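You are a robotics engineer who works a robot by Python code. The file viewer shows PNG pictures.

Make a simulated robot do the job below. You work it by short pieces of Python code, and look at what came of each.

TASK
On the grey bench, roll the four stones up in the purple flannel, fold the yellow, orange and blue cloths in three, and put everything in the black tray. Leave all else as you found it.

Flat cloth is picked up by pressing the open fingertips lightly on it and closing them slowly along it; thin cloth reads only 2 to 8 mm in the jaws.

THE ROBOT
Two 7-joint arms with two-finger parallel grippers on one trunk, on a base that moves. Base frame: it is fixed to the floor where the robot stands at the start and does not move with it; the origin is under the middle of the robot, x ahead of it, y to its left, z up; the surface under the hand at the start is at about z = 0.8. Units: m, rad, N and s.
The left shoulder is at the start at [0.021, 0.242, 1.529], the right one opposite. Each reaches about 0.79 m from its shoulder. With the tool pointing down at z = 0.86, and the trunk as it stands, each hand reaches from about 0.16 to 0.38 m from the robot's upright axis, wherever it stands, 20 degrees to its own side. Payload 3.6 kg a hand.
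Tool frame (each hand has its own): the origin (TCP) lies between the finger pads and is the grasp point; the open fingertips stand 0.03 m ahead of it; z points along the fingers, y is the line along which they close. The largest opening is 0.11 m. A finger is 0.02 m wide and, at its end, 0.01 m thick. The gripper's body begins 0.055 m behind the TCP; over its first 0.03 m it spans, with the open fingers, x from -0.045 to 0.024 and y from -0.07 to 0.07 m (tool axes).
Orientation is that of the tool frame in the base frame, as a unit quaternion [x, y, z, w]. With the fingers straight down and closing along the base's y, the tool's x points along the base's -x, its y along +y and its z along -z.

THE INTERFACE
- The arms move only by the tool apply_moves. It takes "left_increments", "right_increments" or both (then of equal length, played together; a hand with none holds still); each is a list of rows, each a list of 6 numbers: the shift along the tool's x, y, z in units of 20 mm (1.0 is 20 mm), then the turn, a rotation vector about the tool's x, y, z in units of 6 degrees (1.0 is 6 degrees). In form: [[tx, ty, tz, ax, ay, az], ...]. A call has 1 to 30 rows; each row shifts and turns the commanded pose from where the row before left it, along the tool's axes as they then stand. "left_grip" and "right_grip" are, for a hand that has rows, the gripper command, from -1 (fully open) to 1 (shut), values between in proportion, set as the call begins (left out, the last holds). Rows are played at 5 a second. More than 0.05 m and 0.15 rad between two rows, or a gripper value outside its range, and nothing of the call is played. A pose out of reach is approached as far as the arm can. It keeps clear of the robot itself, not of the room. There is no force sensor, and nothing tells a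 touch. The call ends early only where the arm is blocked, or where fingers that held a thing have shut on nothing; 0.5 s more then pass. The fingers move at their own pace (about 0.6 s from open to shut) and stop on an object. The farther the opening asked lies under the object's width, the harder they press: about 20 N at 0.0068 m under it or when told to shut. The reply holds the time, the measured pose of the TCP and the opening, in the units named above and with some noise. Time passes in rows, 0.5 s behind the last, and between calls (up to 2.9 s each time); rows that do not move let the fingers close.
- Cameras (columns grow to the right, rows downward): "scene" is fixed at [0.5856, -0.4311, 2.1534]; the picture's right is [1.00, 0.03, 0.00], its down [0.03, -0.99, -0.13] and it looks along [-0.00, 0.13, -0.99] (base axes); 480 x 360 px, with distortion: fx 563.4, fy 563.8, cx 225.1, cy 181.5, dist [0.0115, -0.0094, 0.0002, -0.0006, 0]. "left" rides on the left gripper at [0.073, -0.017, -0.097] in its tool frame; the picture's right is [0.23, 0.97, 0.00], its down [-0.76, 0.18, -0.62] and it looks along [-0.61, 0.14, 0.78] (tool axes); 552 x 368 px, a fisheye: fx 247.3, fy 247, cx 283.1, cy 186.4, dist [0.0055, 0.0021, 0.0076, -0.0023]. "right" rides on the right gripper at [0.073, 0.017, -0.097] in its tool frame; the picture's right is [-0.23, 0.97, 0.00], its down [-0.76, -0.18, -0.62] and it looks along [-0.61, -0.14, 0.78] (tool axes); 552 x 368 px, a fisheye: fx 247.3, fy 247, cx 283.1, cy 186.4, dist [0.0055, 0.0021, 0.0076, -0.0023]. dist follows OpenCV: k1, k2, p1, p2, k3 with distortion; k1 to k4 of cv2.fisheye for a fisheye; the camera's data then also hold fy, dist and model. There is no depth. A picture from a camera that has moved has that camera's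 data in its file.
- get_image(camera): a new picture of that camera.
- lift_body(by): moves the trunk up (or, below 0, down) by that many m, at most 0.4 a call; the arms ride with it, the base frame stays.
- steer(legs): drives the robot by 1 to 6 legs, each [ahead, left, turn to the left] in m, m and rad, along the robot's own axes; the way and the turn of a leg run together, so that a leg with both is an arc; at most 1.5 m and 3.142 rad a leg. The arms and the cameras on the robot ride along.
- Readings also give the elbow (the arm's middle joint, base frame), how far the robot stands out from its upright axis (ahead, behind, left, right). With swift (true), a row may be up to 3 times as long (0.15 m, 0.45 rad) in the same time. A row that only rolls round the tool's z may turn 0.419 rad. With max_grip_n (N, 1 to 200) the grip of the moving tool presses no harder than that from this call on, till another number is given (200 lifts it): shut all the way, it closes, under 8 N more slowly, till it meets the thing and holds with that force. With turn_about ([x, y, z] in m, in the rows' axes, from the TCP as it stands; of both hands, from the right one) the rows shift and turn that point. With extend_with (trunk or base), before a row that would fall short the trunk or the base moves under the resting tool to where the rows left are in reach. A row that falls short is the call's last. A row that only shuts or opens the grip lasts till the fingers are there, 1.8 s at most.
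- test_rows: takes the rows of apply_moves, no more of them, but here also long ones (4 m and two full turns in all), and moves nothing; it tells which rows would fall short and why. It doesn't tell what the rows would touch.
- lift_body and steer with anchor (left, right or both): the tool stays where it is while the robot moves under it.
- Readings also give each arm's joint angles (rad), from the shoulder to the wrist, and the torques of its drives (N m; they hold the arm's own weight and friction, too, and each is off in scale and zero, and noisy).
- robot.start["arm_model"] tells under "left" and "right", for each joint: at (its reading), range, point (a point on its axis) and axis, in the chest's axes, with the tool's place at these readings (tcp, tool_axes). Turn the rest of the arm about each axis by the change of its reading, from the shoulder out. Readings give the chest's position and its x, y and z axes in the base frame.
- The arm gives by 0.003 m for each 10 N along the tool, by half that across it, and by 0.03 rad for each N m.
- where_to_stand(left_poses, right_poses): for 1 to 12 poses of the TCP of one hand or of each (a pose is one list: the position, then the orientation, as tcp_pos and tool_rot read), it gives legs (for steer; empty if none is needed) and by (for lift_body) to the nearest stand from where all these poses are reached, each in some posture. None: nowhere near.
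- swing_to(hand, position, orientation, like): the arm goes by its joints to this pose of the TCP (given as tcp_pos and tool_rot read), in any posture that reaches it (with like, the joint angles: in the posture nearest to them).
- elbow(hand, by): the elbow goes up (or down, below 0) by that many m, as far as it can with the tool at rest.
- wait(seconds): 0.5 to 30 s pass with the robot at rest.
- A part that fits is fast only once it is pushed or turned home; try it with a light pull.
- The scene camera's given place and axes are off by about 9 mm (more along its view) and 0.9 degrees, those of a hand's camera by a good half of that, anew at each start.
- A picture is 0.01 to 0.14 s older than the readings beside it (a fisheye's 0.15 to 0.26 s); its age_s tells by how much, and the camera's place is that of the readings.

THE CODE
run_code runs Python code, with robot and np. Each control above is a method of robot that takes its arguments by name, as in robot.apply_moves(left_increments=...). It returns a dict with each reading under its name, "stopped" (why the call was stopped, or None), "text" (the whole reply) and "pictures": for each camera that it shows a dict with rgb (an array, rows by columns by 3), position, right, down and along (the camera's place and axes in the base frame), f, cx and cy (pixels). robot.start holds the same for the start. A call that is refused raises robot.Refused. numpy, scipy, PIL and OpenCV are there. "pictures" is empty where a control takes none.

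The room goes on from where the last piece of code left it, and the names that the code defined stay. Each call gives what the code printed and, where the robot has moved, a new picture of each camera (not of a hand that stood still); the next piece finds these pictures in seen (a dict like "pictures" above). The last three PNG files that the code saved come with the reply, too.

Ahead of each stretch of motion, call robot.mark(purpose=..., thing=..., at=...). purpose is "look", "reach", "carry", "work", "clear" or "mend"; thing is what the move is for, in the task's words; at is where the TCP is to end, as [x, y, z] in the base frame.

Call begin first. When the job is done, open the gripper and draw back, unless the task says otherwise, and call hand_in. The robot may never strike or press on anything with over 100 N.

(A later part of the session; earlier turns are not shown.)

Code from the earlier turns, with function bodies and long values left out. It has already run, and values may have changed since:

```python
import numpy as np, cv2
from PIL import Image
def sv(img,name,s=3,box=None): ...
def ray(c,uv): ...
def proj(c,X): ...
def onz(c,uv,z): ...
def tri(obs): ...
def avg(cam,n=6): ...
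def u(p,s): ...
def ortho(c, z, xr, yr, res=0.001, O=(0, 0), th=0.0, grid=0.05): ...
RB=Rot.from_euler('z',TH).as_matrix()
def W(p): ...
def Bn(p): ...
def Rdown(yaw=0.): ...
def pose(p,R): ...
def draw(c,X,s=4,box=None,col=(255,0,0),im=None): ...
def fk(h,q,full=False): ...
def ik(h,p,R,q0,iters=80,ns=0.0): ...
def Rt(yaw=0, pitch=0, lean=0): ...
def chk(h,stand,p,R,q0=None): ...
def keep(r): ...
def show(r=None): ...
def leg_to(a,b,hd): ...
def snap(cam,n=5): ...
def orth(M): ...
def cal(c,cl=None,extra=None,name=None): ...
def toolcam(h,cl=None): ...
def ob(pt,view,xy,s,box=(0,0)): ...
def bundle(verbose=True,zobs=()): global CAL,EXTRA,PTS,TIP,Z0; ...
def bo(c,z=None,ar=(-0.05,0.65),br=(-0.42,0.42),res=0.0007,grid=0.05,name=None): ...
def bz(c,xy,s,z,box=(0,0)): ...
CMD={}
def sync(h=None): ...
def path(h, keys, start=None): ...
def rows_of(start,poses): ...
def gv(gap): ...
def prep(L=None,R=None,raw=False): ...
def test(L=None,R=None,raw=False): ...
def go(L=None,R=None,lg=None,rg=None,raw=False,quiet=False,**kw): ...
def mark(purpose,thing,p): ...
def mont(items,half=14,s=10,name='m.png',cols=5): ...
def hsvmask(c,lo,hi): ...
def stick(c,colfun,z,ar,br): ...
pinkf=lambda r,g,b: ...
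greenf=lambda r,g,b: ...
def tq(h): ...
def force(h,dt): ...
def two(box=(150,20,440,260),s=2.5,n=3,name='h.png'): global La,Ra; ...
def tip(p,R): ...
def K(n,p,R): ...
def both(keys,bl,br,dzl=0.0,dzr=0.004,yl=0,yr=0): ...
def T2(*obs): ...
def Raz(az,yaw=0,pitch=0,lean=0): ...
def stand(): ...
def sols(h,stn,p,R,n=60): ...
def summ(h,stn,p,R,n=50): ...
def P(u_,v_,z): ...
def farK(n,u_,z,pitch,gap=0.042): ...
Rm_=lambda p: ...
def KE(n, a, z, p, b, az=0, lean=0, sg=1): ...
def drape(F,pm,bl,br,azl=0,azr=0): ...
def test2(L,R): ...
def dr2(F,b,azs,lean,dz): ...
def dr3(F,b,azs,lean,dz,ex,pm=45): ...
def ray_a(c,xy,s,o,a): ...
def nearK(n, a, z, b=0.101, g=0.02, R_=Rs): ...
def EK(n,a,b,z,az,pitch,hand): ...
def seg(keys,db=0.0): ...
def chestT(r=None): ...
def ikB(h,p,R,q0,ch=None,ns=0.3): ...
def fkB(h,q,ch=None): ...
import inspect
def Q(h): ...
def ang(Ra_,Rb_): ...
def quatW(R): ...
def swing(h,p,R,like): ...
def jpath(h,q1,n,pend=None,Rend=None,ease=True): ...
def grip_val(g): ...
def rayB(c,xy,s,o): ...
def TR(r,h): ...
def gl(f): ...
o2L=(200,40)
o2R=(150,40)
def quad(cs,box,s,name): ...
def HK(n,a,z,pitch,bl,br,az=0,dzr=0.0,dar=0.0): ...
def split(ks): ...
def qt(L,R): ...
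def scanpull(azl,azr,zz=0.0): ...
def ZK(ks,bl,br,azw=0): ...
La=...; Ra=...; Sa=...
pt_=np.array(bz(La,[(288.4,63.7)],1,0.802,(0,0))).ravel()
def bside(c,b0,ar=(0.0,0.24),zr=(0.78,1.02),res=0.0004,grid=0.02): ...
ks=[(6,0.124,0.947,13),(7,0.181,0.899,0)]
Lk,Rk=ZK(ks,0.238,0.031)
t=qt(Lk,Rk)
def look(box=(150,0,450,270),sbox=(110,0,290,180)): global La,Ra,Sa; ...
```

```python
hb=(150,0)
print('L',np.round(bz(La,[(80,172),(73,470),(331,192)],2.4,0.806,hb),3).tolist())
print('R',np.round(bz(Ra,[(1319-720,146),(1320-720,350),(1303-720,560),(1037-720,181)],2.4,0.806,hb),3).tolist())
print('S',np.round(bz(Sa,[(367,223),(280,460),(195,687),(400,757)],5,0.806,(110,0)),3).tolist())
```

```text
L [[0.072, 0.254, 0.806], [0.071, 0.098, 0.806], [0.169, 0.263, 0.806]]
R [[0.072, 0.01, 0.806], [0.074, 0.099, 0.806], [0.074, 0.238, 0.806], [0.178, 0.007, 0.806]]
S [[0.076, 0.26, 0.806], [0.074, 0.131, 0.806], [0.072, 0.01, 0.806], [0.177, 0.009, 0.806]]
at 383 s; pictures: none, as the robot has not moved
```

```python
ks=[(5,0.138,0.859,18),(4,0.107,0.831,34),(4,0.087,0.817,45)]
Lk,Rk=ZK(ks,0.238,0.031)
t=qt(Lk,Rk); print(t)
if 'every row' in t:
    mark('work','yellow cloth',Lk[-1][1])
    go(Lk,Rk); look()
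```

```text
every row is in reach
left at [0.0653 0.2381 0.8382] err mm [-0.5  0.1 -0. ] deg [ 0.2 -0.1 -0.3] gap 0.002
right at [0.0642 0.0308 0.8389] err mm [-1.5 -0.2  0.7] deg [-0.   0.1 -0.1] gap 0.002
left B [0.0653 0.2381 0.8382] z [ 0.709 -0.002 -0.705] y [ 0.705 -0.006  0.709] gap 0.002 q [0.34, 0.61, -1.26, 1.97, 0.1, -1.52, 0.28] elb [-0.17  0.5   1.03]
right B [0.0642 0.0308 0.8389] z [ 0.706 -0.002 -0.708] y [-0.708  0.001 -0.706] gap 0.002 q [0.18, 0.36, -1.06, 1.89, -0.01, -1.5, 0.05] elb [-0.21 -0.22  0.99]
t 385.9 base [-0.299  0.11 ] -0.6 chest z 1.2883 out [0.39, 0.31, 0.46, 0.4] stopped None
at 386 s; pictures: scene, right, left, h.png, s.png
```

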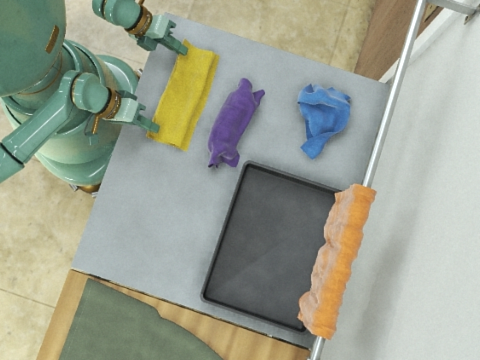

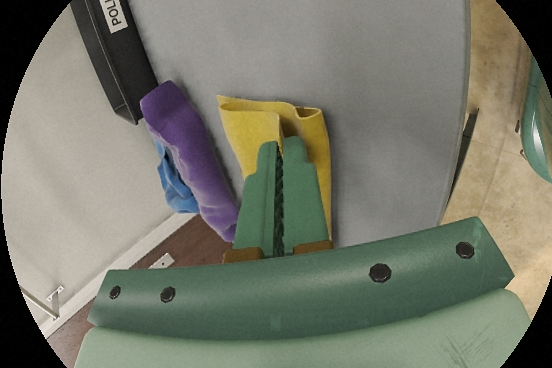

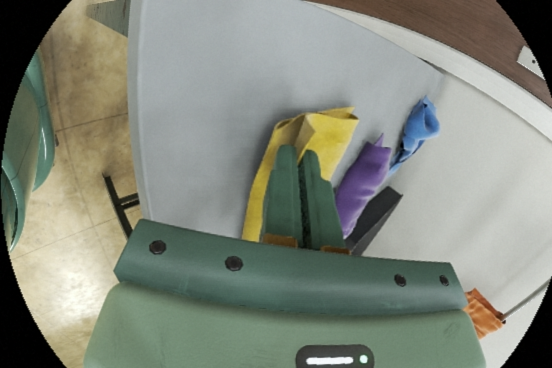

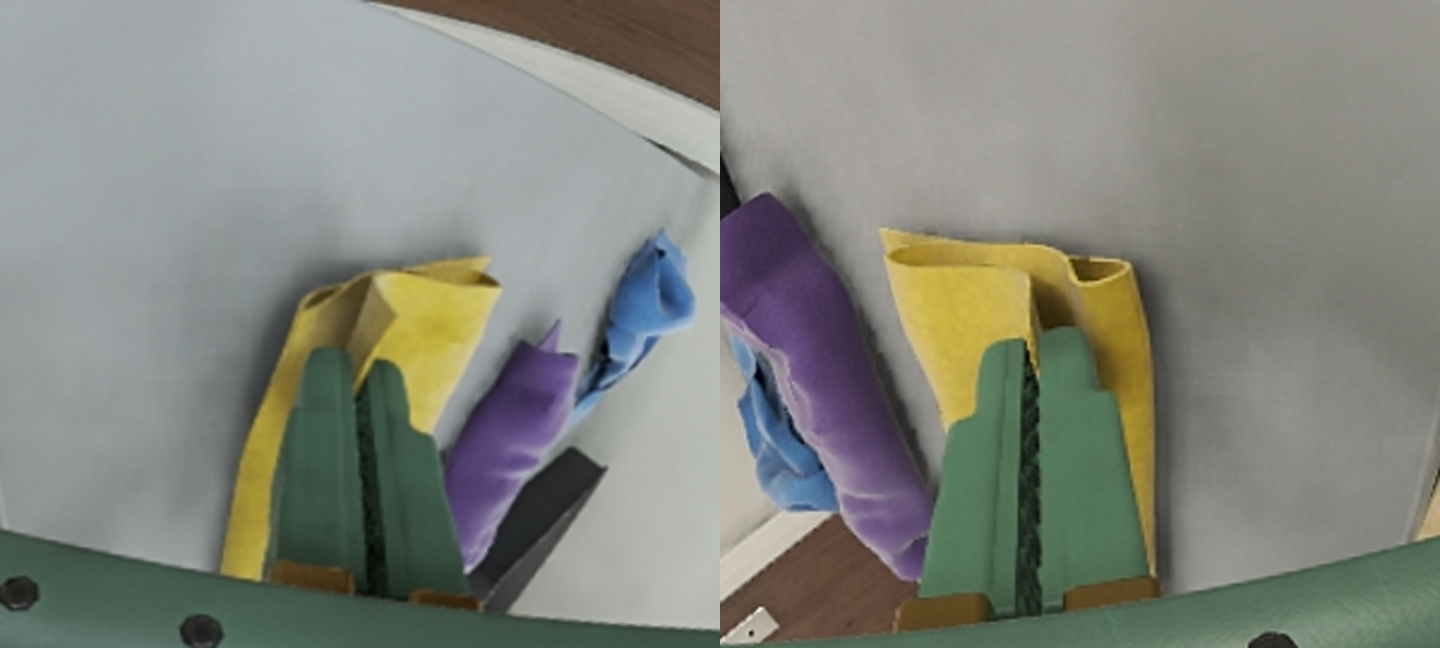

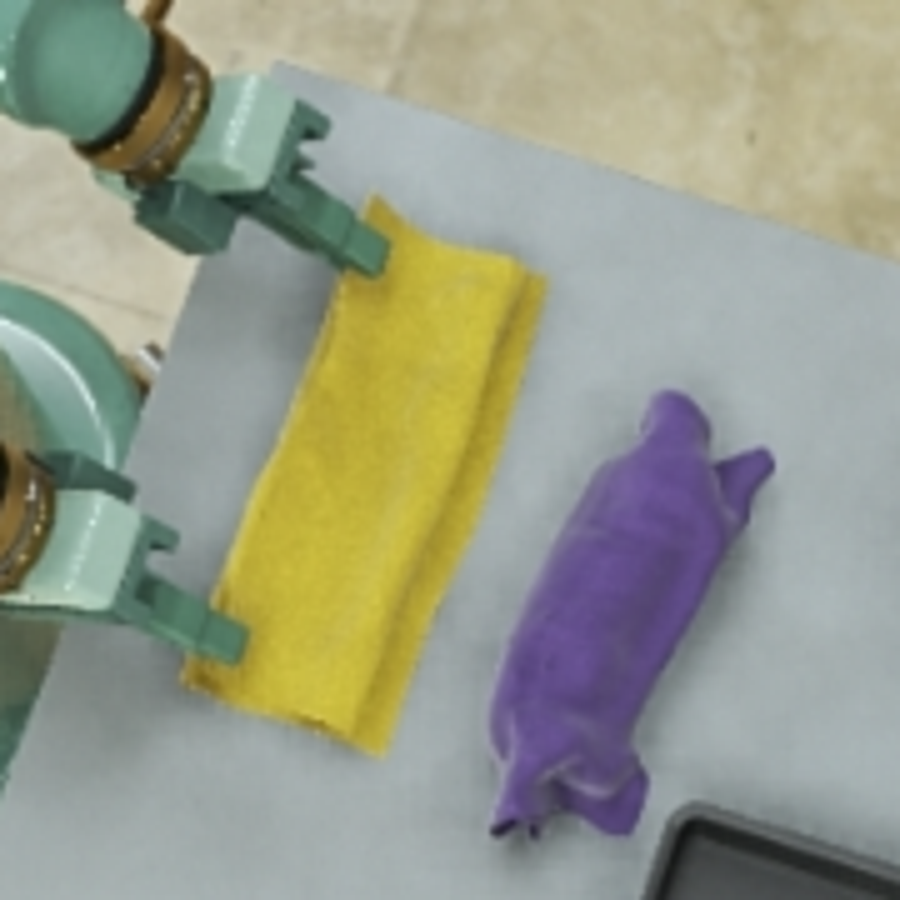

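```python
oS=(110,0)
print('hem',np.round(bz(Sa,[(547,277),(480,520),(386,758)],5,0.802,oS),3).tolist())
print('fold2',np.round(bz(Sa,[(517,258),(460,460),(352,735)],5,0.812,oS),3).tolist())
print('fold1/top',np.round(bz(Sa,[(183,680),(250,500),(300,385)],5,0.812,oS),3).tolist())
print('R corner pts',[T2((Ra,(x-720,y),2.4,hb),(Sa,s_,5,oS)) for (x,y),s_ in [((880,229),(386,758)),((887,258),(352,735)),((1130,263),(183,680))]])
print('L corner pts',[T2((La,(x,y),2.4,hb),(Sa,s_,5,oS)) for (x,y),s_ in [((490,256),(547,277)),((501,287),(517,258)),((395,315),(376,195))]])
quad([La,Ra],(200,75,380,185),4,'h.png')
```

```text
hem [[0.169, 0.263, 0.802], [0.177, 0.135, 0.802], [0.17, 0.007, 0.802]]
fold2 [[0.153, 0.264, 0.812], [0.159, 0.158, 0.812], [0.152, 0.011, 0.812]]
fold1/top [[0.066, 0.011, 0.812], [0.068, 0.106, 0.812], [0.072, 0.169, 0.812]]
R corner pts [(array([0.1707, 0.0059, 0.8029]), [0.0009, 0.0009]), (array([0.1525, 0.0105, 0.8128]), [0.0002, 0.0002]), (array([0.0651, 0.0106, 0.8036]), [0.0018, 0.0018])]
L corner pts [(array([0.1689, 0.2617, 0.8033]), [0.0012, 0.0012]), (array([0.153 , 0.2597, 0.8187]), [0.0023, 0.0023]), (array([0.0788, 0.2657, 0.8289]), [0.0013, 0.0013])]
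at 386 s; pictures: h.png
```

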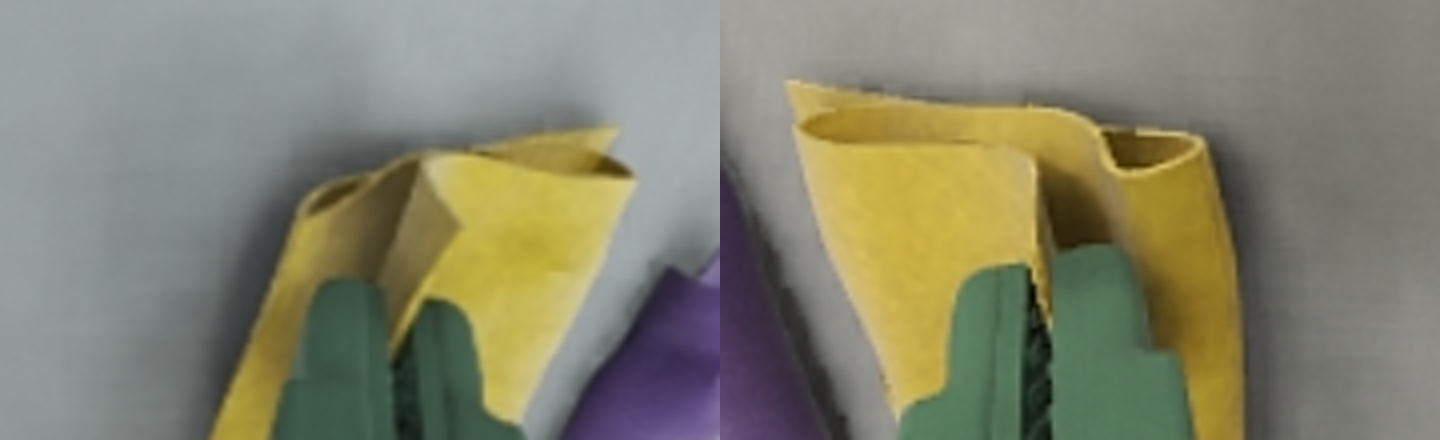

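```python
mark('clear','yellow cloth',np.array([0.03,0.238,0.88]))
Lk,Rk=ZK([(3,0.088,0.823,45),(4,0.066,0.842,45),(3,0.055,0.87,48)],0.238,0.031)
print(qt(Lk,Rk))
go(Lk,Rk,lg=0.018,rg=0.018); look()
```

```text
every row is in reach
left at [0.0322 0.2388 0.8904] err mm [-0.5  0.8  0.3] deg [0.  0.2 0.1] gap 0.0179
right at [0.0314 0.0306 0.8913] err mm [-1.3 -0.4  1.2] deg [-0.1  0.4  0.1] gap 0.0179
left B [0.0322 0.2388 0.8904] z [ 0.741  0.002 -0.672] y [0.672 0.001 0.741] gap 0.0179 q [0.25, 0.64, -1.22, 2.2, 0.09, -1.71, 0.29] elb [-0.2   0.51  1.03]
right B [0.0314 0.0306 0.8913] z [ 0.738 -0.    -0.675] y [-0.675 -0.002 -0.738] gap 0.0179 q [0.08, 0.38, -1.05, 2.11, -0.04, -1.66, 0.03] elb [-0.24 -0.23  0.99]
t 388.4 base [-0.299  0.11 ] -0.6 chest z 1.2883 out [0.37, 0.31, 0.47, 0.4] stopped None
at 388 s; pictures: scene, right, left, h.png, s.png
```

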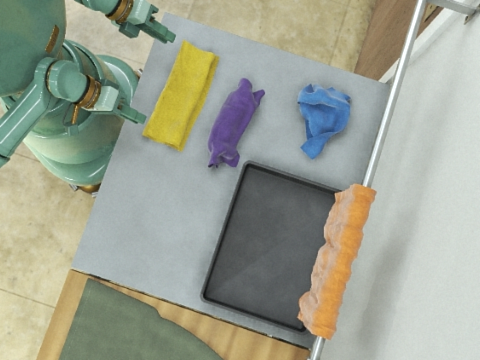

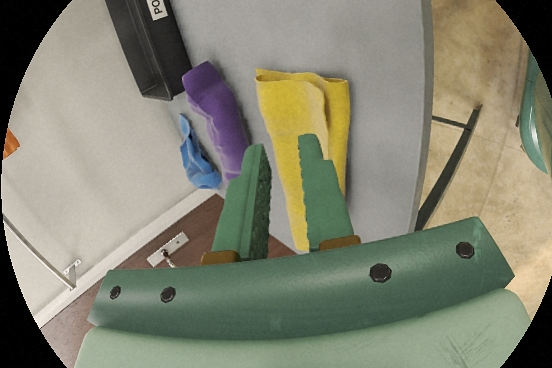

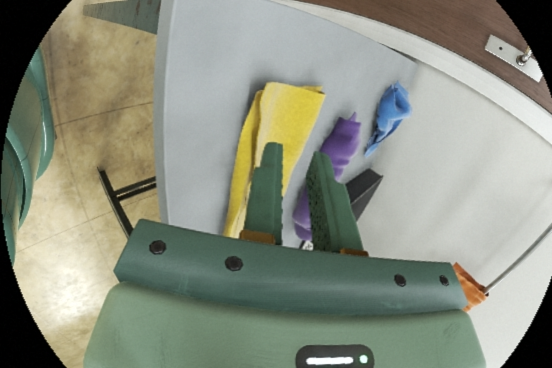

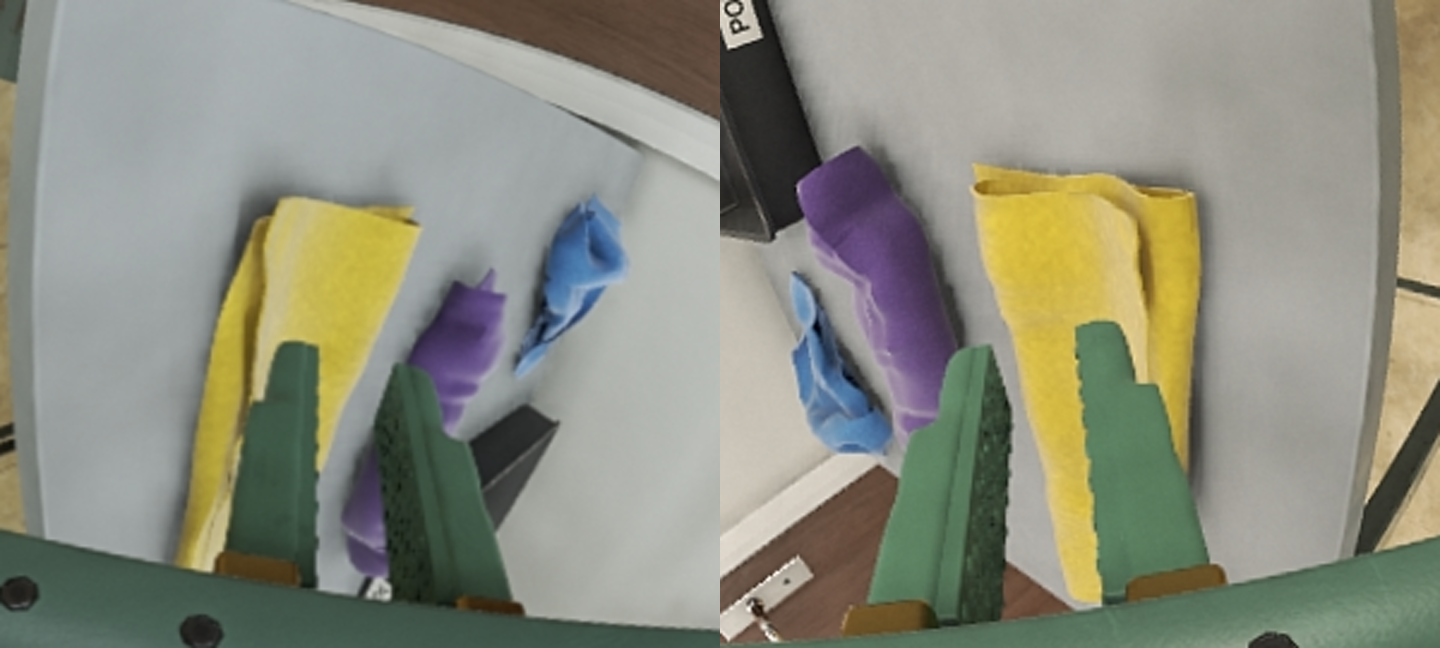

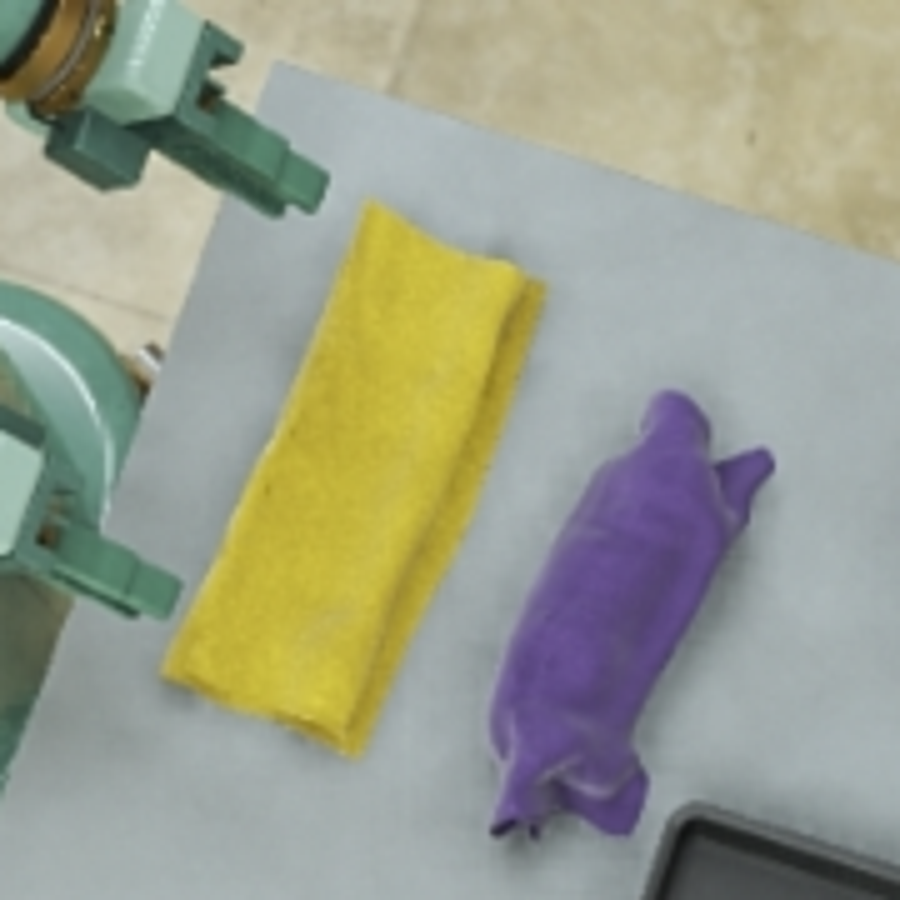

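```python
sv(Ra['rgb'],'r.png',4,(390,0,552,260)); sv(La['rgb'],'l.png',4,(0,0,200,260))
```

```text
at 388 s; pictures: r.png, l.png
```

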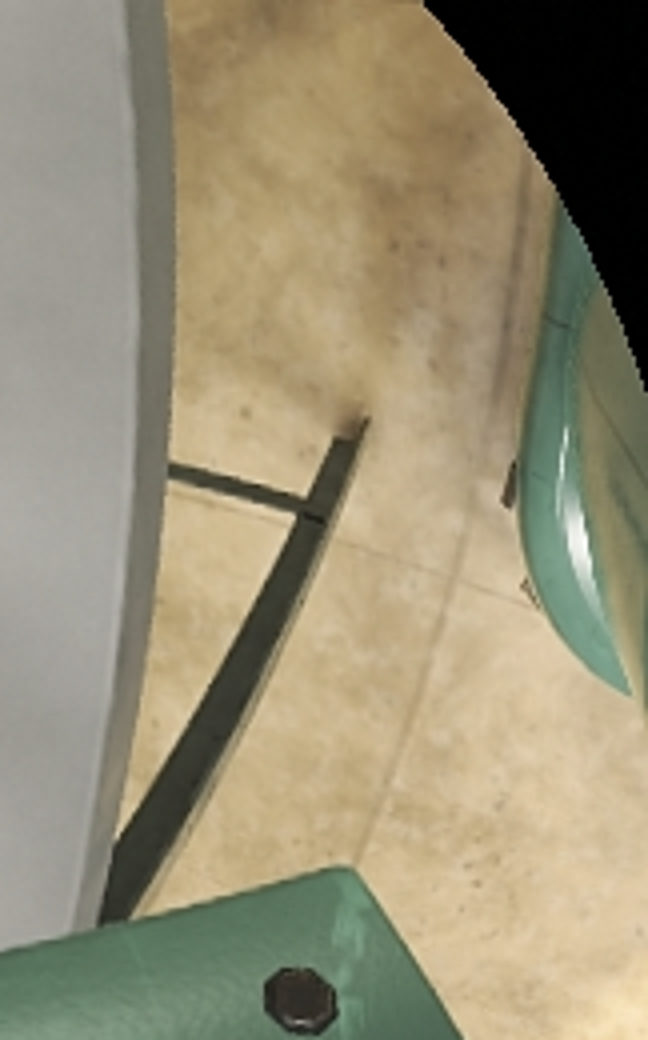

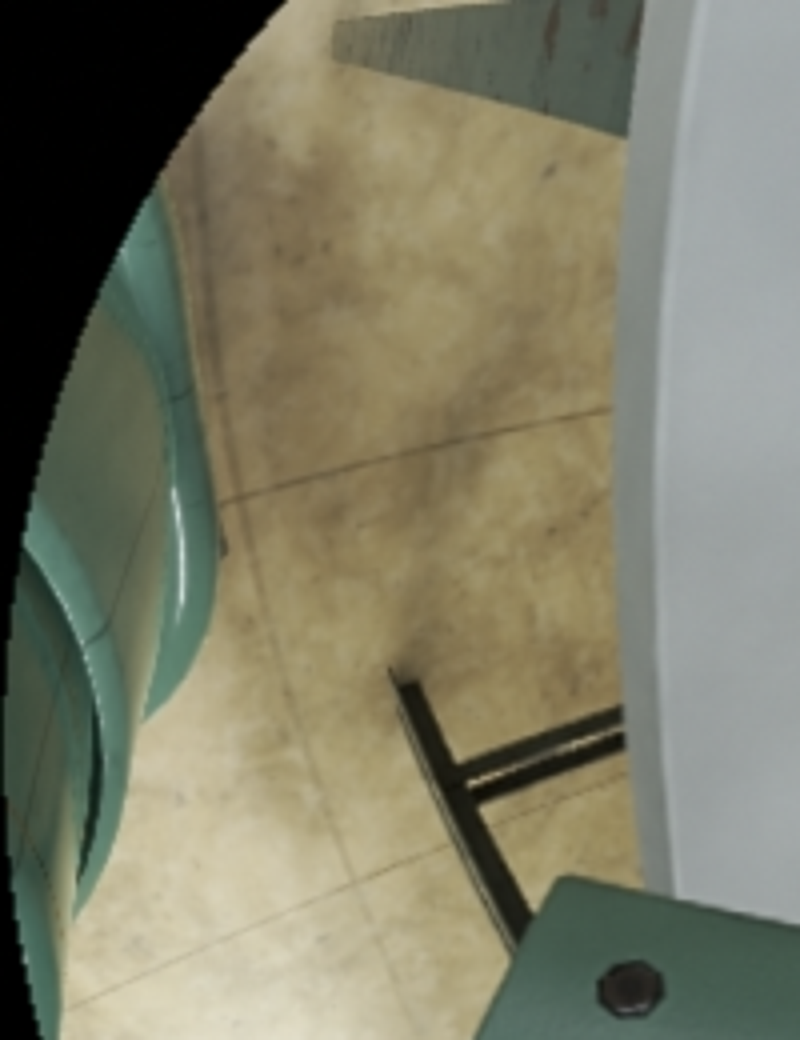

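```python
print('R cam leg foot',np.round(bz(Ra,[(368,418),(335,438),(352,440)],4,0.0,(390,0)),3).tolist())
print('L cam leg foot',np.round(bz(La,[(390,668),(398,685),(416,682)],4,0.0,(0,0)),3).tolist())
print('L cam other',np.round(bz(La,[(335,20),(335,62)],4,0.0,(0,0)),3).tolist())
for z in [0.05,0.15,0.25]:
    print(z,'base R',np.round(bz(Ra,[(556,200),(540,330),(520,480),(530,580),(570,650),(630,695)],4,z,(390,0))[:,:2],3).tolist())
    print(z,'base L',np.round(bz(La,[(160,180),(195,370),(218,530),(210,630),(180,690),(145,722)],4,z,(0,0))[:,:2],3).tolist())
print(robot.start['text'][:1500] if 'text' in robot.start else robot.start.keys())
```

```text
R cam leg foot [[0.04, 0.284, 0.0], [0.069, 0.311, -0.0], [0.052, 0.309, 0.0]]
L cam leg foot [[0.017, -0.294, 0.0], [0.022, -0.318, 0.0], [0.042, -0.322, 0.0]]
L cam other [[0.026, 0.328, 0.0], [0.027, 0.293, 0.0]]
0.05 base R [[-0.103, 0.055], [-0.102, 0.157], [-0.108, 0.283], [-0.138, 0.367], [-0.194, 0.417], [-0.263, 0.437]]
0.05 base L [[-0.118, 0.226], [-0.109, 0.073], [-0.117, -0.068], [-0.15, -0.158], [-0.196, -0.205], [-0.24, -0.223]]
0.15 base R [[-0.096, 0.045], [-0.095, 0.136], [-0.101, 0.248], [-0.128, 0.322], [-0.177, 0.366], [-0.239, 0.384]]
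0.15 base L [[-0.112, 0.236], [-0.103, 0.1], [-0.111, -0.025], [-0.139, -0.104], [-0.181, -0.146], [-0.22, -0.162]]
0.25 base R [[-0.09, 0.035], [-0.089, 0.114], [-0.094, 0.212], [-0.118, 0.277], [-0.161, 0.315], [-0.215, 0.33]]
0.25 base L [[-0.105, 0.246], [-0.098, 0.127], [-0.104, 0.018], [-0.129, -0.051], [-0.165, -0.088], [-0.2, -0.102]]
time_s: 0.0
left_tcp_pos: [0.2843, 0.026, 0.9895]
left_tool_rot: [0.0, 1.0, 0.004, 0.0]
left_finger_gap: 0.11
left_joint angles: [0.063, -0.054, -0.684, 1.449, 0.581, -1.859, 1.278]
left_joint torques: [6.87, -5.67, 0.1, 6.06, 0.02, 0.03, 0.03]
left_elbow: [0.062, 0.206, 1.2208]
right_tcp_pos: [0.359, -0.3128, 1.0385]
right_tool_rot: [0.0, 1.0, 0.004, 0.003]
right_finger_gap: 0.11
right_joint angles: [0.103, -0.056, 0.29, 1.618, 2.358, 2.087, 2.14]
right_joint torques: [9.99, 1.06, 0.14, 5.14, 0.03, 0.03, 0.0]
right_elbow: [0.0799, -0.233, 1.2221]
trunk travel left (down, up): [-0.642, 0.121]
robot x, y, heading: [0.0071, 0.0018, -0.001]
stands out: [0.41, 0.28, 0.3, 0.38]
chest position: [0.0016, -0.0001, 1.5293]
chest axes: [[1.0, 0.0, -0.0037], [0.0, 1.0, 0.0001], [0.0037, -0.0001, 1.0]]
at 388 s; pictures: none, as the robot has not moved
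```

```python
sh=np.array([-0.215+0.299,-0.15-0.11,0])
best=None
def upplan(azl,azr):
    Lk=[K(10,np.array([0.20,0.225,0.99]),Raz(-azl*0.6,-90,78)),K(11,np.array([0.42,-0.05,1.09])-sh,Raz(-azl,-90,114))]
    Rk=[K(10,np.array([0.20,0.012,0.99]),Raz(azr*0.6,90,78)),K(11,np.array([0.42,-0.265,1.09])-sh,Raz(azr,90,114))]
    Lg=[K(9,np.array([0.495,-0.05,1.15])-sh,Raz(-10,-90,128))]; Rg=[K(9,np.array([0.495,-0.265,1.15])-sh,Raz(10,90,128))]
    return Lk,Rk,Lg,Rg
for az in [0,5,10,15,20,25,30]:
    Lk,Rk,Lg,Rg=upplan(az,az)
    print(az,'L:',qt(Lk+Lg,None)[:140]); print(az,'R:',qt(None,Rk+Rg)[:140])
```

```text
0 L: every row is in reach
0 R: every row is in reach
5 L: every row is in reach
5 R: every row is in reach
10 L: every row is in reach
10 R: every row is in reach
15 L: every row is in reach
15 R: every row is in reach
20 L: every row is in reach
20 R: every row is in reach
25 L: every row is in reach
25 R: every row is in reach
30 L: every row is in reach
30 R: every row is in reach
at 388 s; pictures: scene
```

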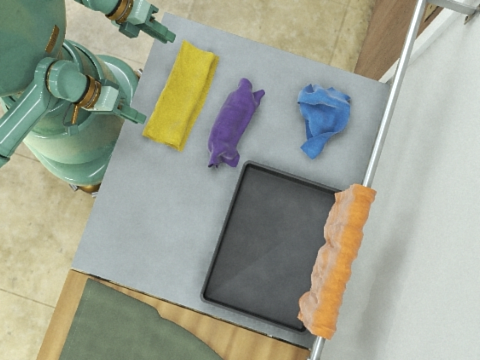

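```python
Lk,Rk,Lg,Rg=upplan(12,12)
mark('reach','orange cloth',np.array([0.39,-0.045,1.08]))
go(Lk,Rk,lg=0.05,rg=0.05,quiet=True)
keep(robot.steer(legs=[leg_to(-0.215,-0.15,0)])); sync(); show()
La=snap('left',4); Ra=snap('right',4); Sa=snap('scene',4)
sv(La['rgb'],'l.png',4,(220,50,430,260)); sv(Ra['rgb'],'r.png',4,(135,45,345,255)); sv(Sa['rgb'],'s.png',5,(270,170,400,350))
```

```text
left at [0.3085 0.2156 1.078 ] err mm [-0.7 -0.1  0.2] deg [-0.  -0.2 -0.1] gap 0.0499
right at [ 0.3089 -0.0106  1.0781] err mm [-0.3  0.1  0.3] deg [ 0.2 -0.1  0. ] gap 0.0499
left B [ 0.3919 -0.0404  1.0776] z [ 0.894 -0.184  0.409] y [-0.401  0.082  0.912] gap 0.0499 q [0.83, 0.46, -1.29, 1.41, -1.12, -1.12, 0.96] elb [0.04 0.2  1.08]
right B [ 0.3939 -0.2673  1.0783] z [0.892 0.197 0.407] y [ 0.398  0.088 -0.913] gap 0.0499 q [0.71, 0.42, -1.08, 1.41, -1.33, -0.94, 0.92] elb [ 0.02 -0.5   1.06]
t 395.2 base [-0.215 -0.155] -0.1 chest z 1.2881 out [0.65, 0.29, 0.43, 0.42] stopped None
at 395 s; pictures: scene, right, left, l.png, r.png, s.png
```

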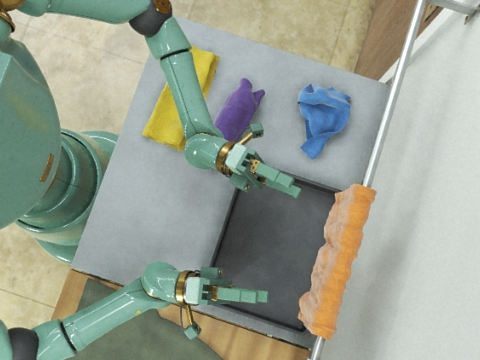

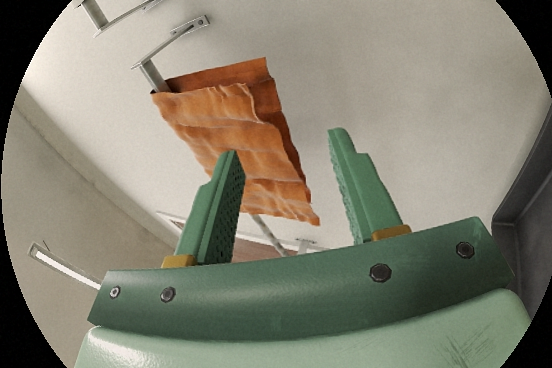

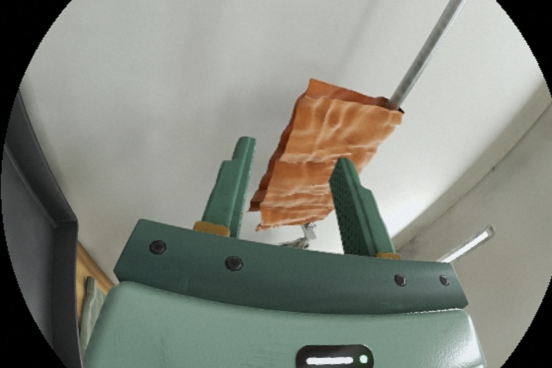

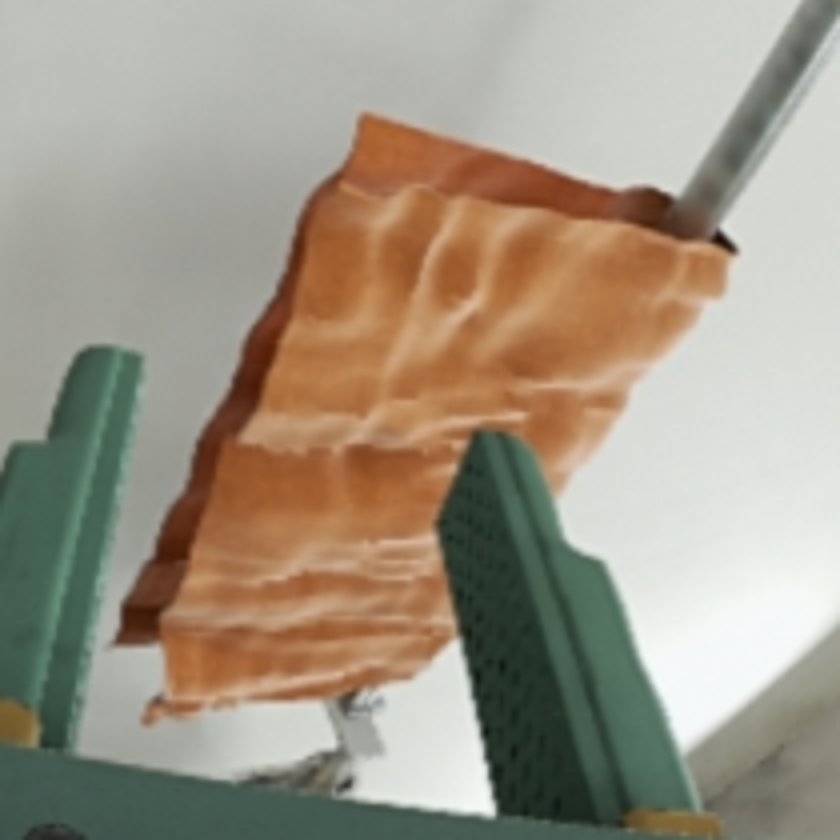

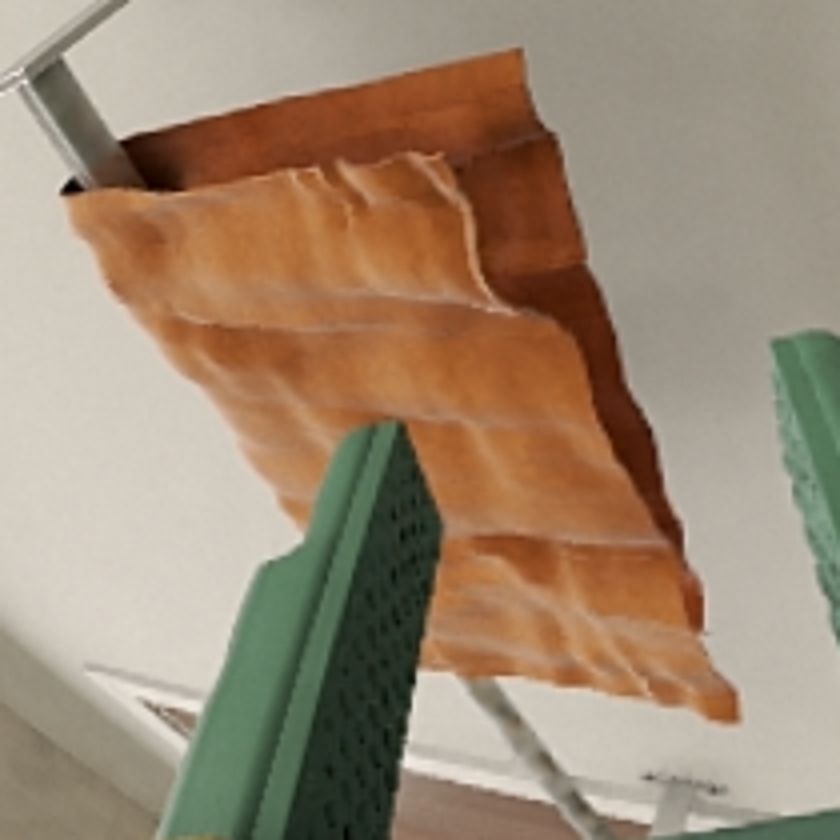

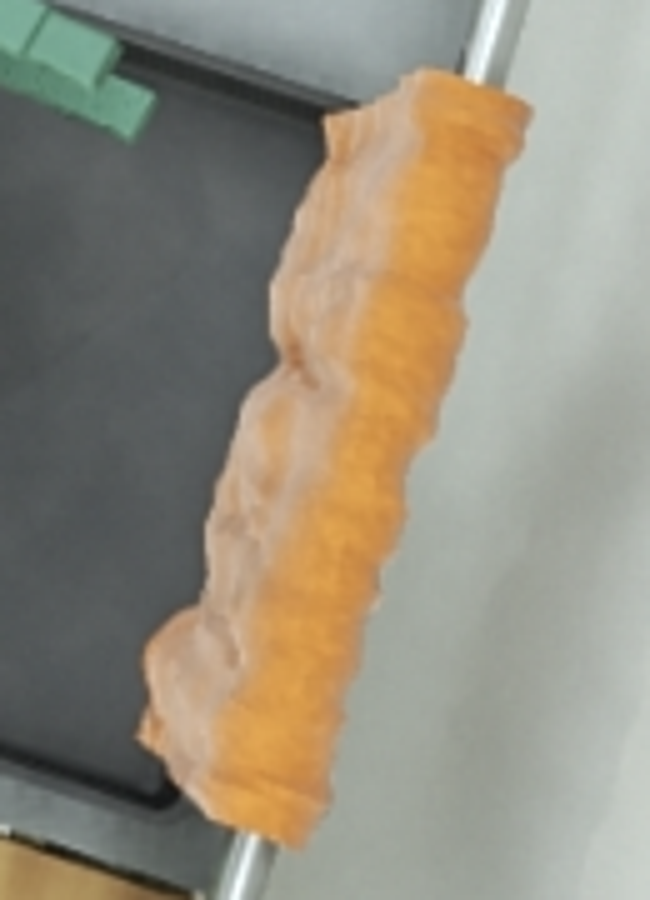

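```python
oL=(220,50); oR=(135,45); oS=(270,170)
print('FR',T2((Ra,(442,153),4,oR),(La,(145,720),4,oL)),T2((Ra,(442,153),4,oR),(La,(145,720),4,oL),(Sa,(140,738),5,oS)))
print('FL',T2((Ra,(738,722),4,oR),(La,(340,185),4,oL)),T2((Ra,(738,722),4,oR),(La,(340,185),4,oL),(Sa,(325,118),5,oS)))
print('BR',T2((Ra,(521,47),4,oR),(La,(116,643),4,oL)))
print('BL',T2((Ra,(705,632),4,oR),(La,(364,113),4,oL)))
print('ridge',T2((Ra,(668,545),4,oR),(La,(225,440),4,oL)),T2((Ra,(560,322),4,oR),(La,(162,620),4,oL)))
La0,Ra0=La,Ra
```

```text
FR (array([ 0.4851, -0.2763,  1.1417]), [0.0027, 0.0027]) (array([ 0.4851, -0.2733,  1.1415]), [0.004, 0.0029, 0.0034])
FL (array([ 0.4918, -0.0453,  1.1333]), [0.0025, 0.0025]) (array([ 0.4895, -0.0417,  1.1328]), [0.0041, 0.0041, 0.005])
BR (array([ 0.5248, -0.2808,  1.141 ]), [0.0015, 0.0015])
BL (array([ 0.5292, -0.0442,  1.1578]), [0.0028, 0.0028])
ridge (array([ 0.4993, -0.1362,  1.1374]), [0.0031, 0.0031]) (array([ 0.496 , -0.2227,  1.1392]), [0.0031, 0.0031])
at 395 s; pictures: none, as the robot has not moved
```

```python
print('hem L',np.round(bz(La,[(340,185),(322,215),(305,255),(295,300),(285,335),(262,400)],4,1.133,oL),3).tolist())
print('hem R',np.round(bz(Ra,[(442,153),(460,190),(472,215),(476,260),(490,295),(520,314)],4,1.1415,oR),3).tolist())
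gTL=np.array([0.502,-0.061,1.151]); gTR=np.array([0.489,-0.260,1.160])
RLg=Raz(-10,-90,130); RRg=Raz(10,90,130)
Lk=[K(8,gTL+[-0.026,0.004,-0.028],Raz(-10,-90,127)),K(5,gTL,RLg)]
Rk=[K(8,gTR+[-0.026,-0.004,-0.028],Raz(10,90,127)),K(5,gTR,RRg)]
t=qt(Lk,Rk); print(t)
if 'every row' in t:
    mark('reach','orange cloth',Lk[-1][1]); go(Lk,Rk)
    La=snap('left',4); Ra=snap('right',4)
    sv(La['rgb'],'l.png',4,(200,40,420,260)); sv(Ra['rgb'],'r.png',4,(150,40,370,260))
```

```text
hem L [[0.496, -0.047, 1.133], [0.498, -0.056, 1.133], [0.497, -0.068, 1.133], [0.494, -0.079, 1.133], [0.492, -0.089, 1.133], [0.49, -0.109, 1.133]]
hem R [[0.481, -0.278, 1.142], [0.481, -0.269, 1.142], [0.481, -0.262, 1.142], [0.476, -0.255, 1.142], [0.475, -0.246, 1.142], [0.481, -0.235, 1.142]]
every row is in reach
left at [ 0.4794 -0.0568  1.1319] err mm [0.  0.2 0.2] deg [-0.4 -0.  -0.1] gap 0.0499
right at [ 0.4663 -0.2629  1.1409] err mm [-0.1  1.   0.2] deg [ 0.3  0.  -0.2] gap 0.0499
left B [ 0.4794 -0.0568  1.1319] z [ 0.754 -0.13   0.644] y [-0.633  0.118  0.765] gap 0.0499 q [1.06, 0.08, -1.28, 0.62, -1.42, -1.3, 1.54] elb [0.1  0.09 1.12]
right B [ 0.4663 -0.2629  1.1409] z [0.755 0.127 0.643] y [ 0.633  0.113 -0.766] gap 0.0499 q [0.96, 0.18, -1.09, 0.86, -1.59, -1.17, 1.4] elb [ 0.08 -0.42  1.1 ]
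t 398.2 base [-0.215 -0.155] -0.1 chest z 1.2881 out [0.74, 0.29, 0.31, 0.35] stopped None
at 398 s; pictures: scene, right, left, l.png, r.png
```

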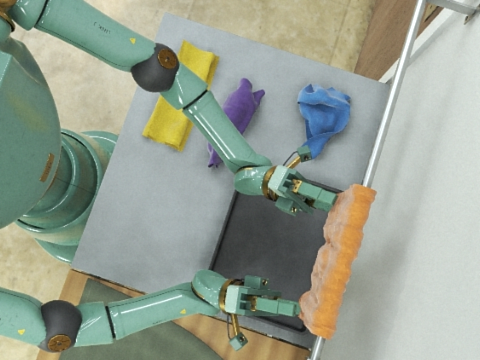

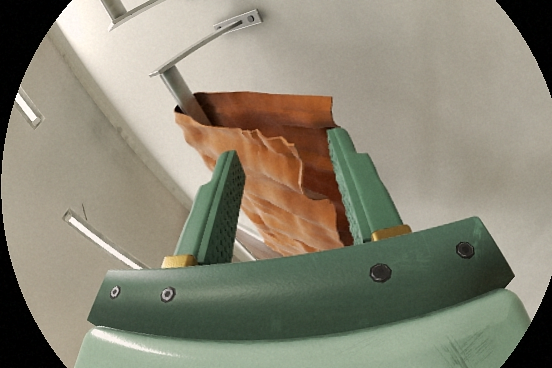

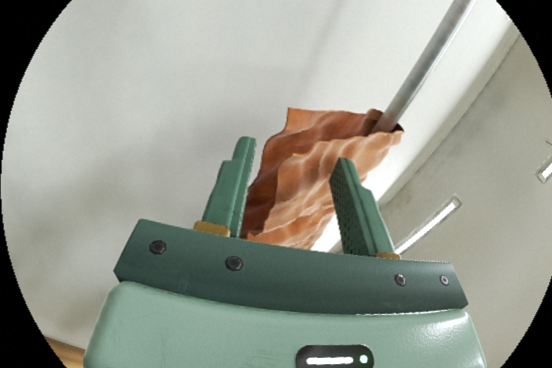

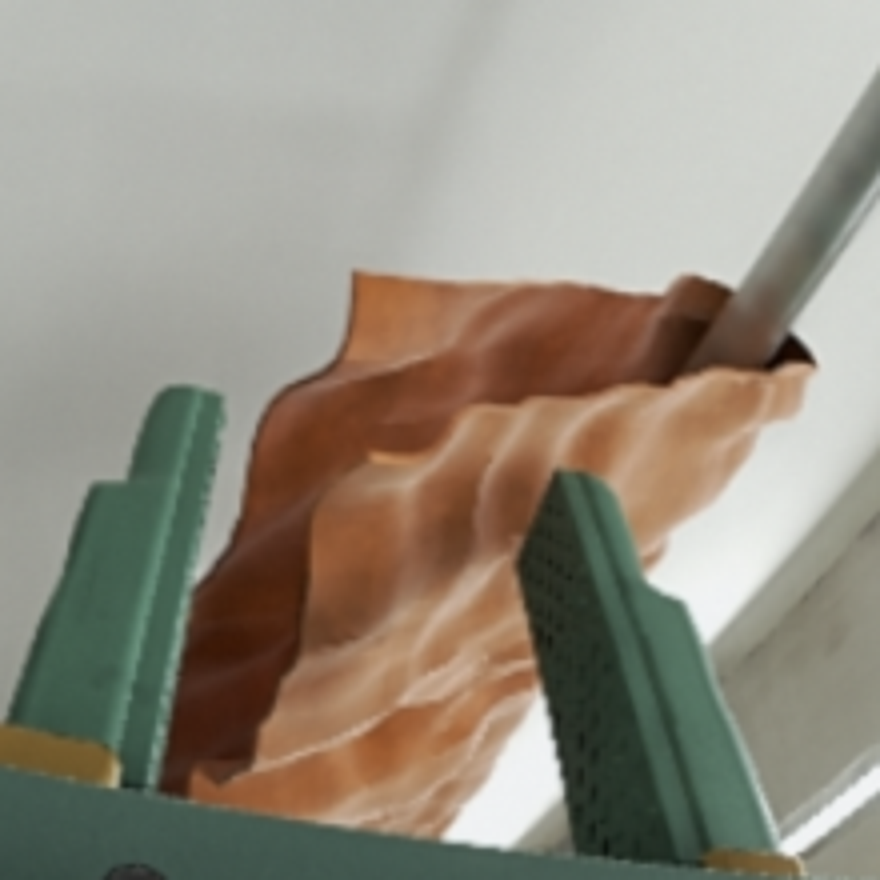

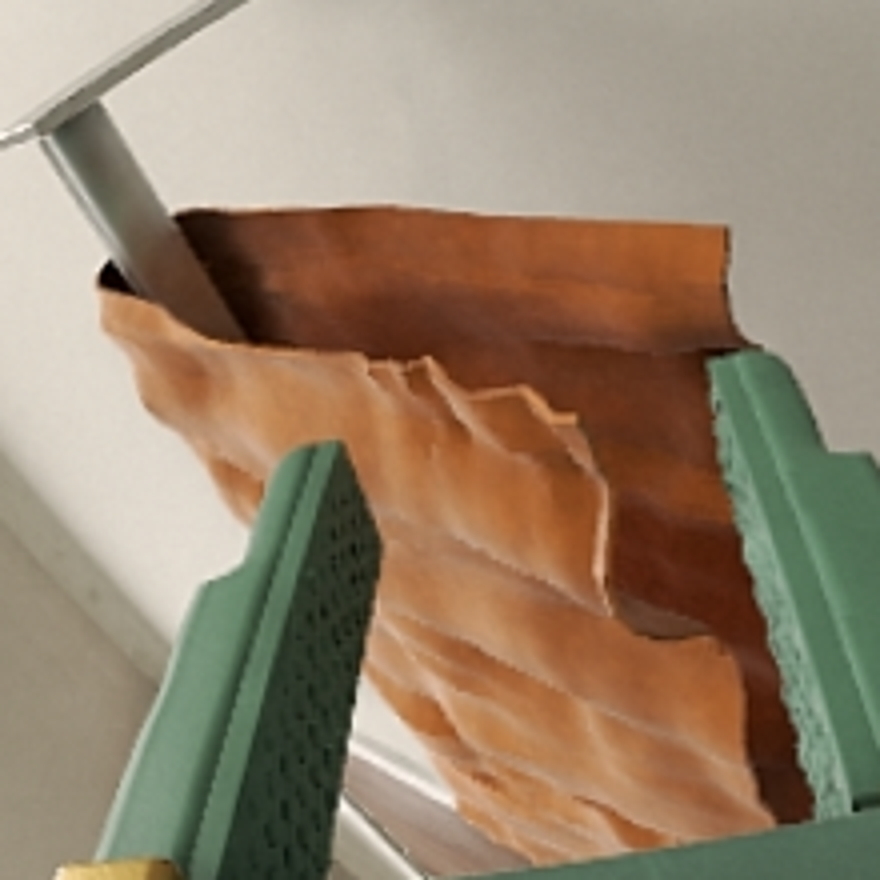

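```python
print('FR',T2((Ra0,(442,153),4,oR),(Ra,(577,417),4,o2R)))
print('FL',T2((La0,(340,185),4,oL),(La,(368,455),4,o2L)))
print('hem L',np.round(bz(La,[(368,455),(340,480),(314,510),(308,580),(300,650)],4,1.131,o2L),3).tolist())
print('hem R',np.round(bz(Ra,[(577,417),(595,460),(607,490),(603,570),(612,612)],4,1.141,o2R),3).tolist())
```

```text
FR (array([ 0.4777, -0.2787,  1.1381]), [0.0011, 0.0011])
FL (array([ 0.4901, -0.0428,  1.1298]), [0.0011, 0.0011])
hem L [[0.49, -0.042, 1.131], [0.493, -0.049, 1.131], [0.494, -0.056, 1.131], [0.49, -0.066, 1.131], [0.486, -0.077, 1.131]]
hem R [[0.481, -0.275, 1.141], [0.482, -0.268, 1.141], [0.482, -0.263, 1.141], [0.476, -0.254, 1.141], [0.475, -0.248, 1.141]]
at 398 s; pictures: none, as the robot has not moved
```

```python
mark('reach','orange cloth',CMD['left'][0])
go([(1,None,None)],[(1,None,None)],lg=0,rg=0,max_grip_n=20,quiet=True)
La=snap('left',4); Ra=snap('right',4); Sa=snap('scene',4)
quad([La,Ra],(230,90,350,215),5,'h.png'); sv(Sa['rgb'],'s.png',5,(270,170,400,350))
bl,br=-0.056,-0.262
ks=[(7,0.43,1.175,113,1.0),(7,0.35,1.19,92,0.8),(8,0.285,1.185,68,0.4),(6,0.255,1.15,52,0.1)]
Lk=[K(n,np.array([a,bl,z]),Raz(-10*w,-90,pt)) for n,a,z,pt,w in ks]
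Rk=[K(n,np.array([a,br,z]),Raz(10*w,90,pt)) for n,a,z,pt,w in ks]
print(qt(Lk,Rk))
```

```text
left at [ 0.4794 -0.0561  1.1318] err mm [0.  0.9 0.1] deg [-0.3  0.1 -0.1] gap 0.002
right at [ 0.4662 -0.263   1.1408] err mm [-0.2  1.   0.1] deg [-0.2 -0.1 -0.2] gap 0.002
every row is in reach
at 400 s; pictures: scene, right, left, h.png, s.png
```

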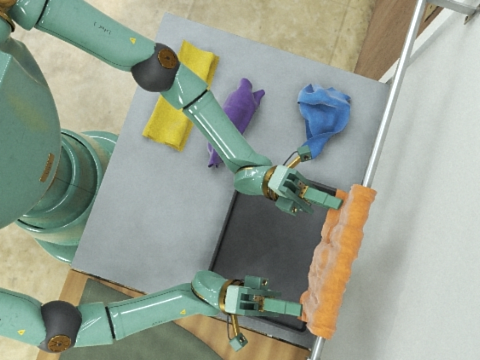

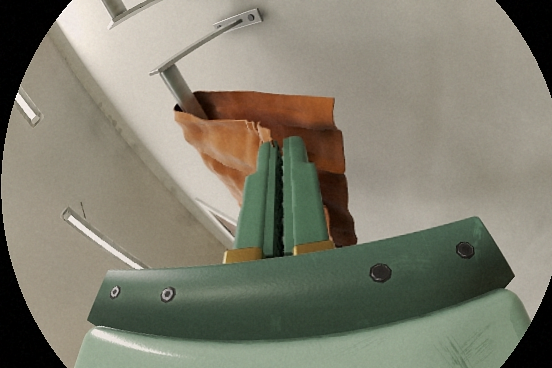

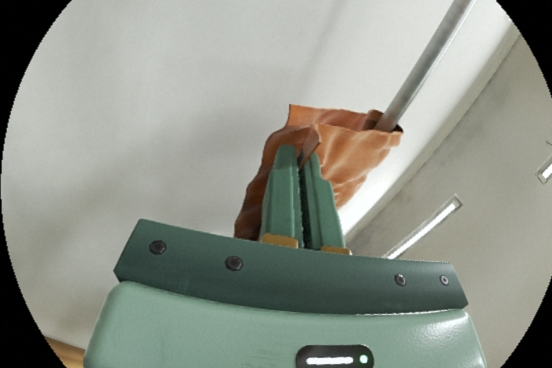

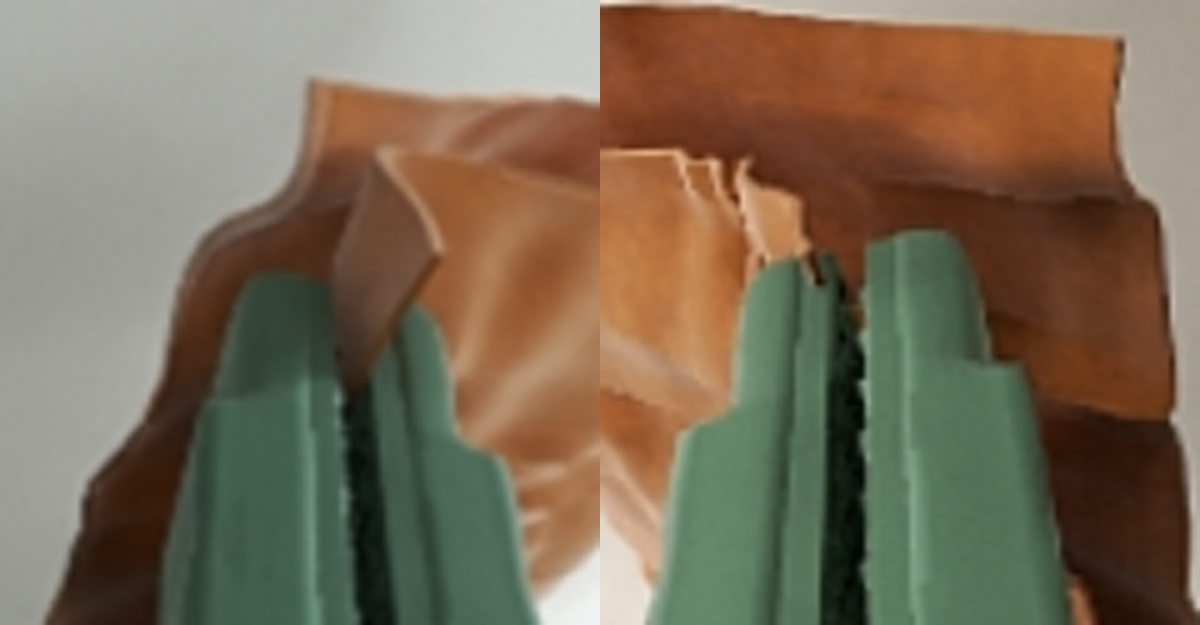

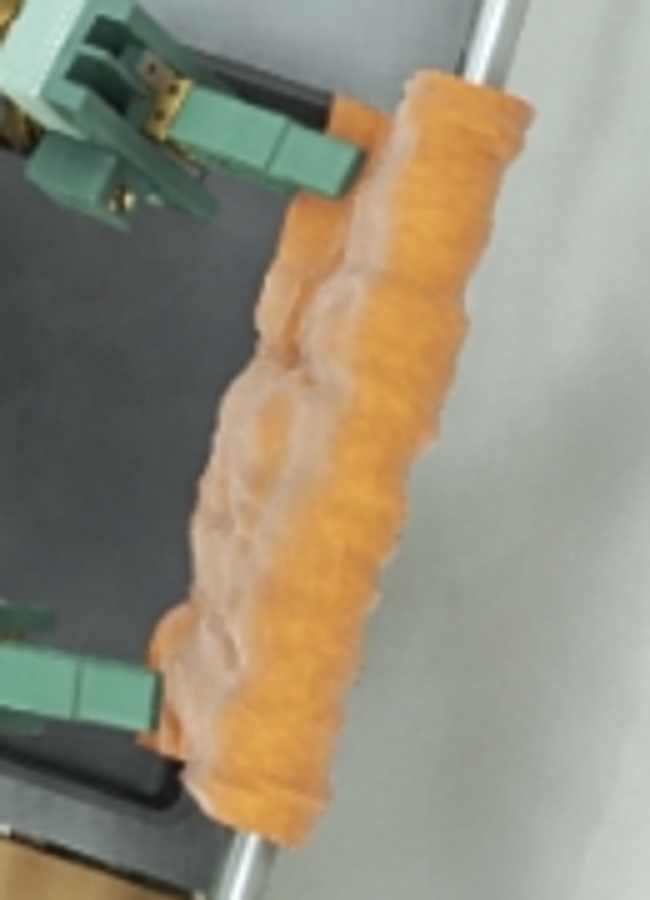

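```python
bl,br=-0.068,-0.275
ks=[(7,0.43,1.175,113,1.0,0.2),(7,0.35,1.19,92,0.8,0.5),(8,0.285,1.19,70,0.4,0.8),(6,0.255,1.16,52,0.1,1)]
Lk=[K(n,np.array([a,-0.058+(bl+0.058)*f,z]),Raz(-10*w,-90,pt)) for n,a,z,pt,w,f in ks]
Rk=[K(n,np.array([a,-0.261+(br+0.261)*f,z]),Raz(10*w,90,pt)) for n,a,z,pt,w,f in ks]
t=qt(Lk,Rk); print(t)
if 'every row' in t:
    mark('carry','orange cloth',Lk[-1][1]); go(Lk,Rk)
```

```text
every row is in reach
left at [ 0.231  -0.0669  1.1782] err mm [-0.4  0.7 -0.3] deg [0.1 0.2 0. ] gap 0.002
right at [ 0.2311 -0.2751  1.1788] err mm [-0.3  0.4  0.3] deg [ 0.  -0.1  0.3] gap 0.002
left B [ 0.231  -0.0669  1.1782] z [ 0.785 -0.012 -0.619] y [ 0.619 -0.012  0.785] gap 0.002 q [0.62, -0.11, -0.57, 2.31, 0.91, -2.76, 0.0] elb [0.01 0.04 1.04]
right B [ 0.2311 -0.2751  1.1788] z [ 0.788  0.019 -0.615] y [-0.615 -0.014 -0.789] gap 0.002 q [0.57, -0.08, -0.44, 2.39, 0.94, -2.74, -0.13] elb [ 0.   -0.36  1.03]
t 405.7 base [-0.215 -0.155] -0.1 chest z 1.2888 out [0.48, 0.29, 0.3, 0.3] stopped None
at 406 s; pictures: scene, right, left
```

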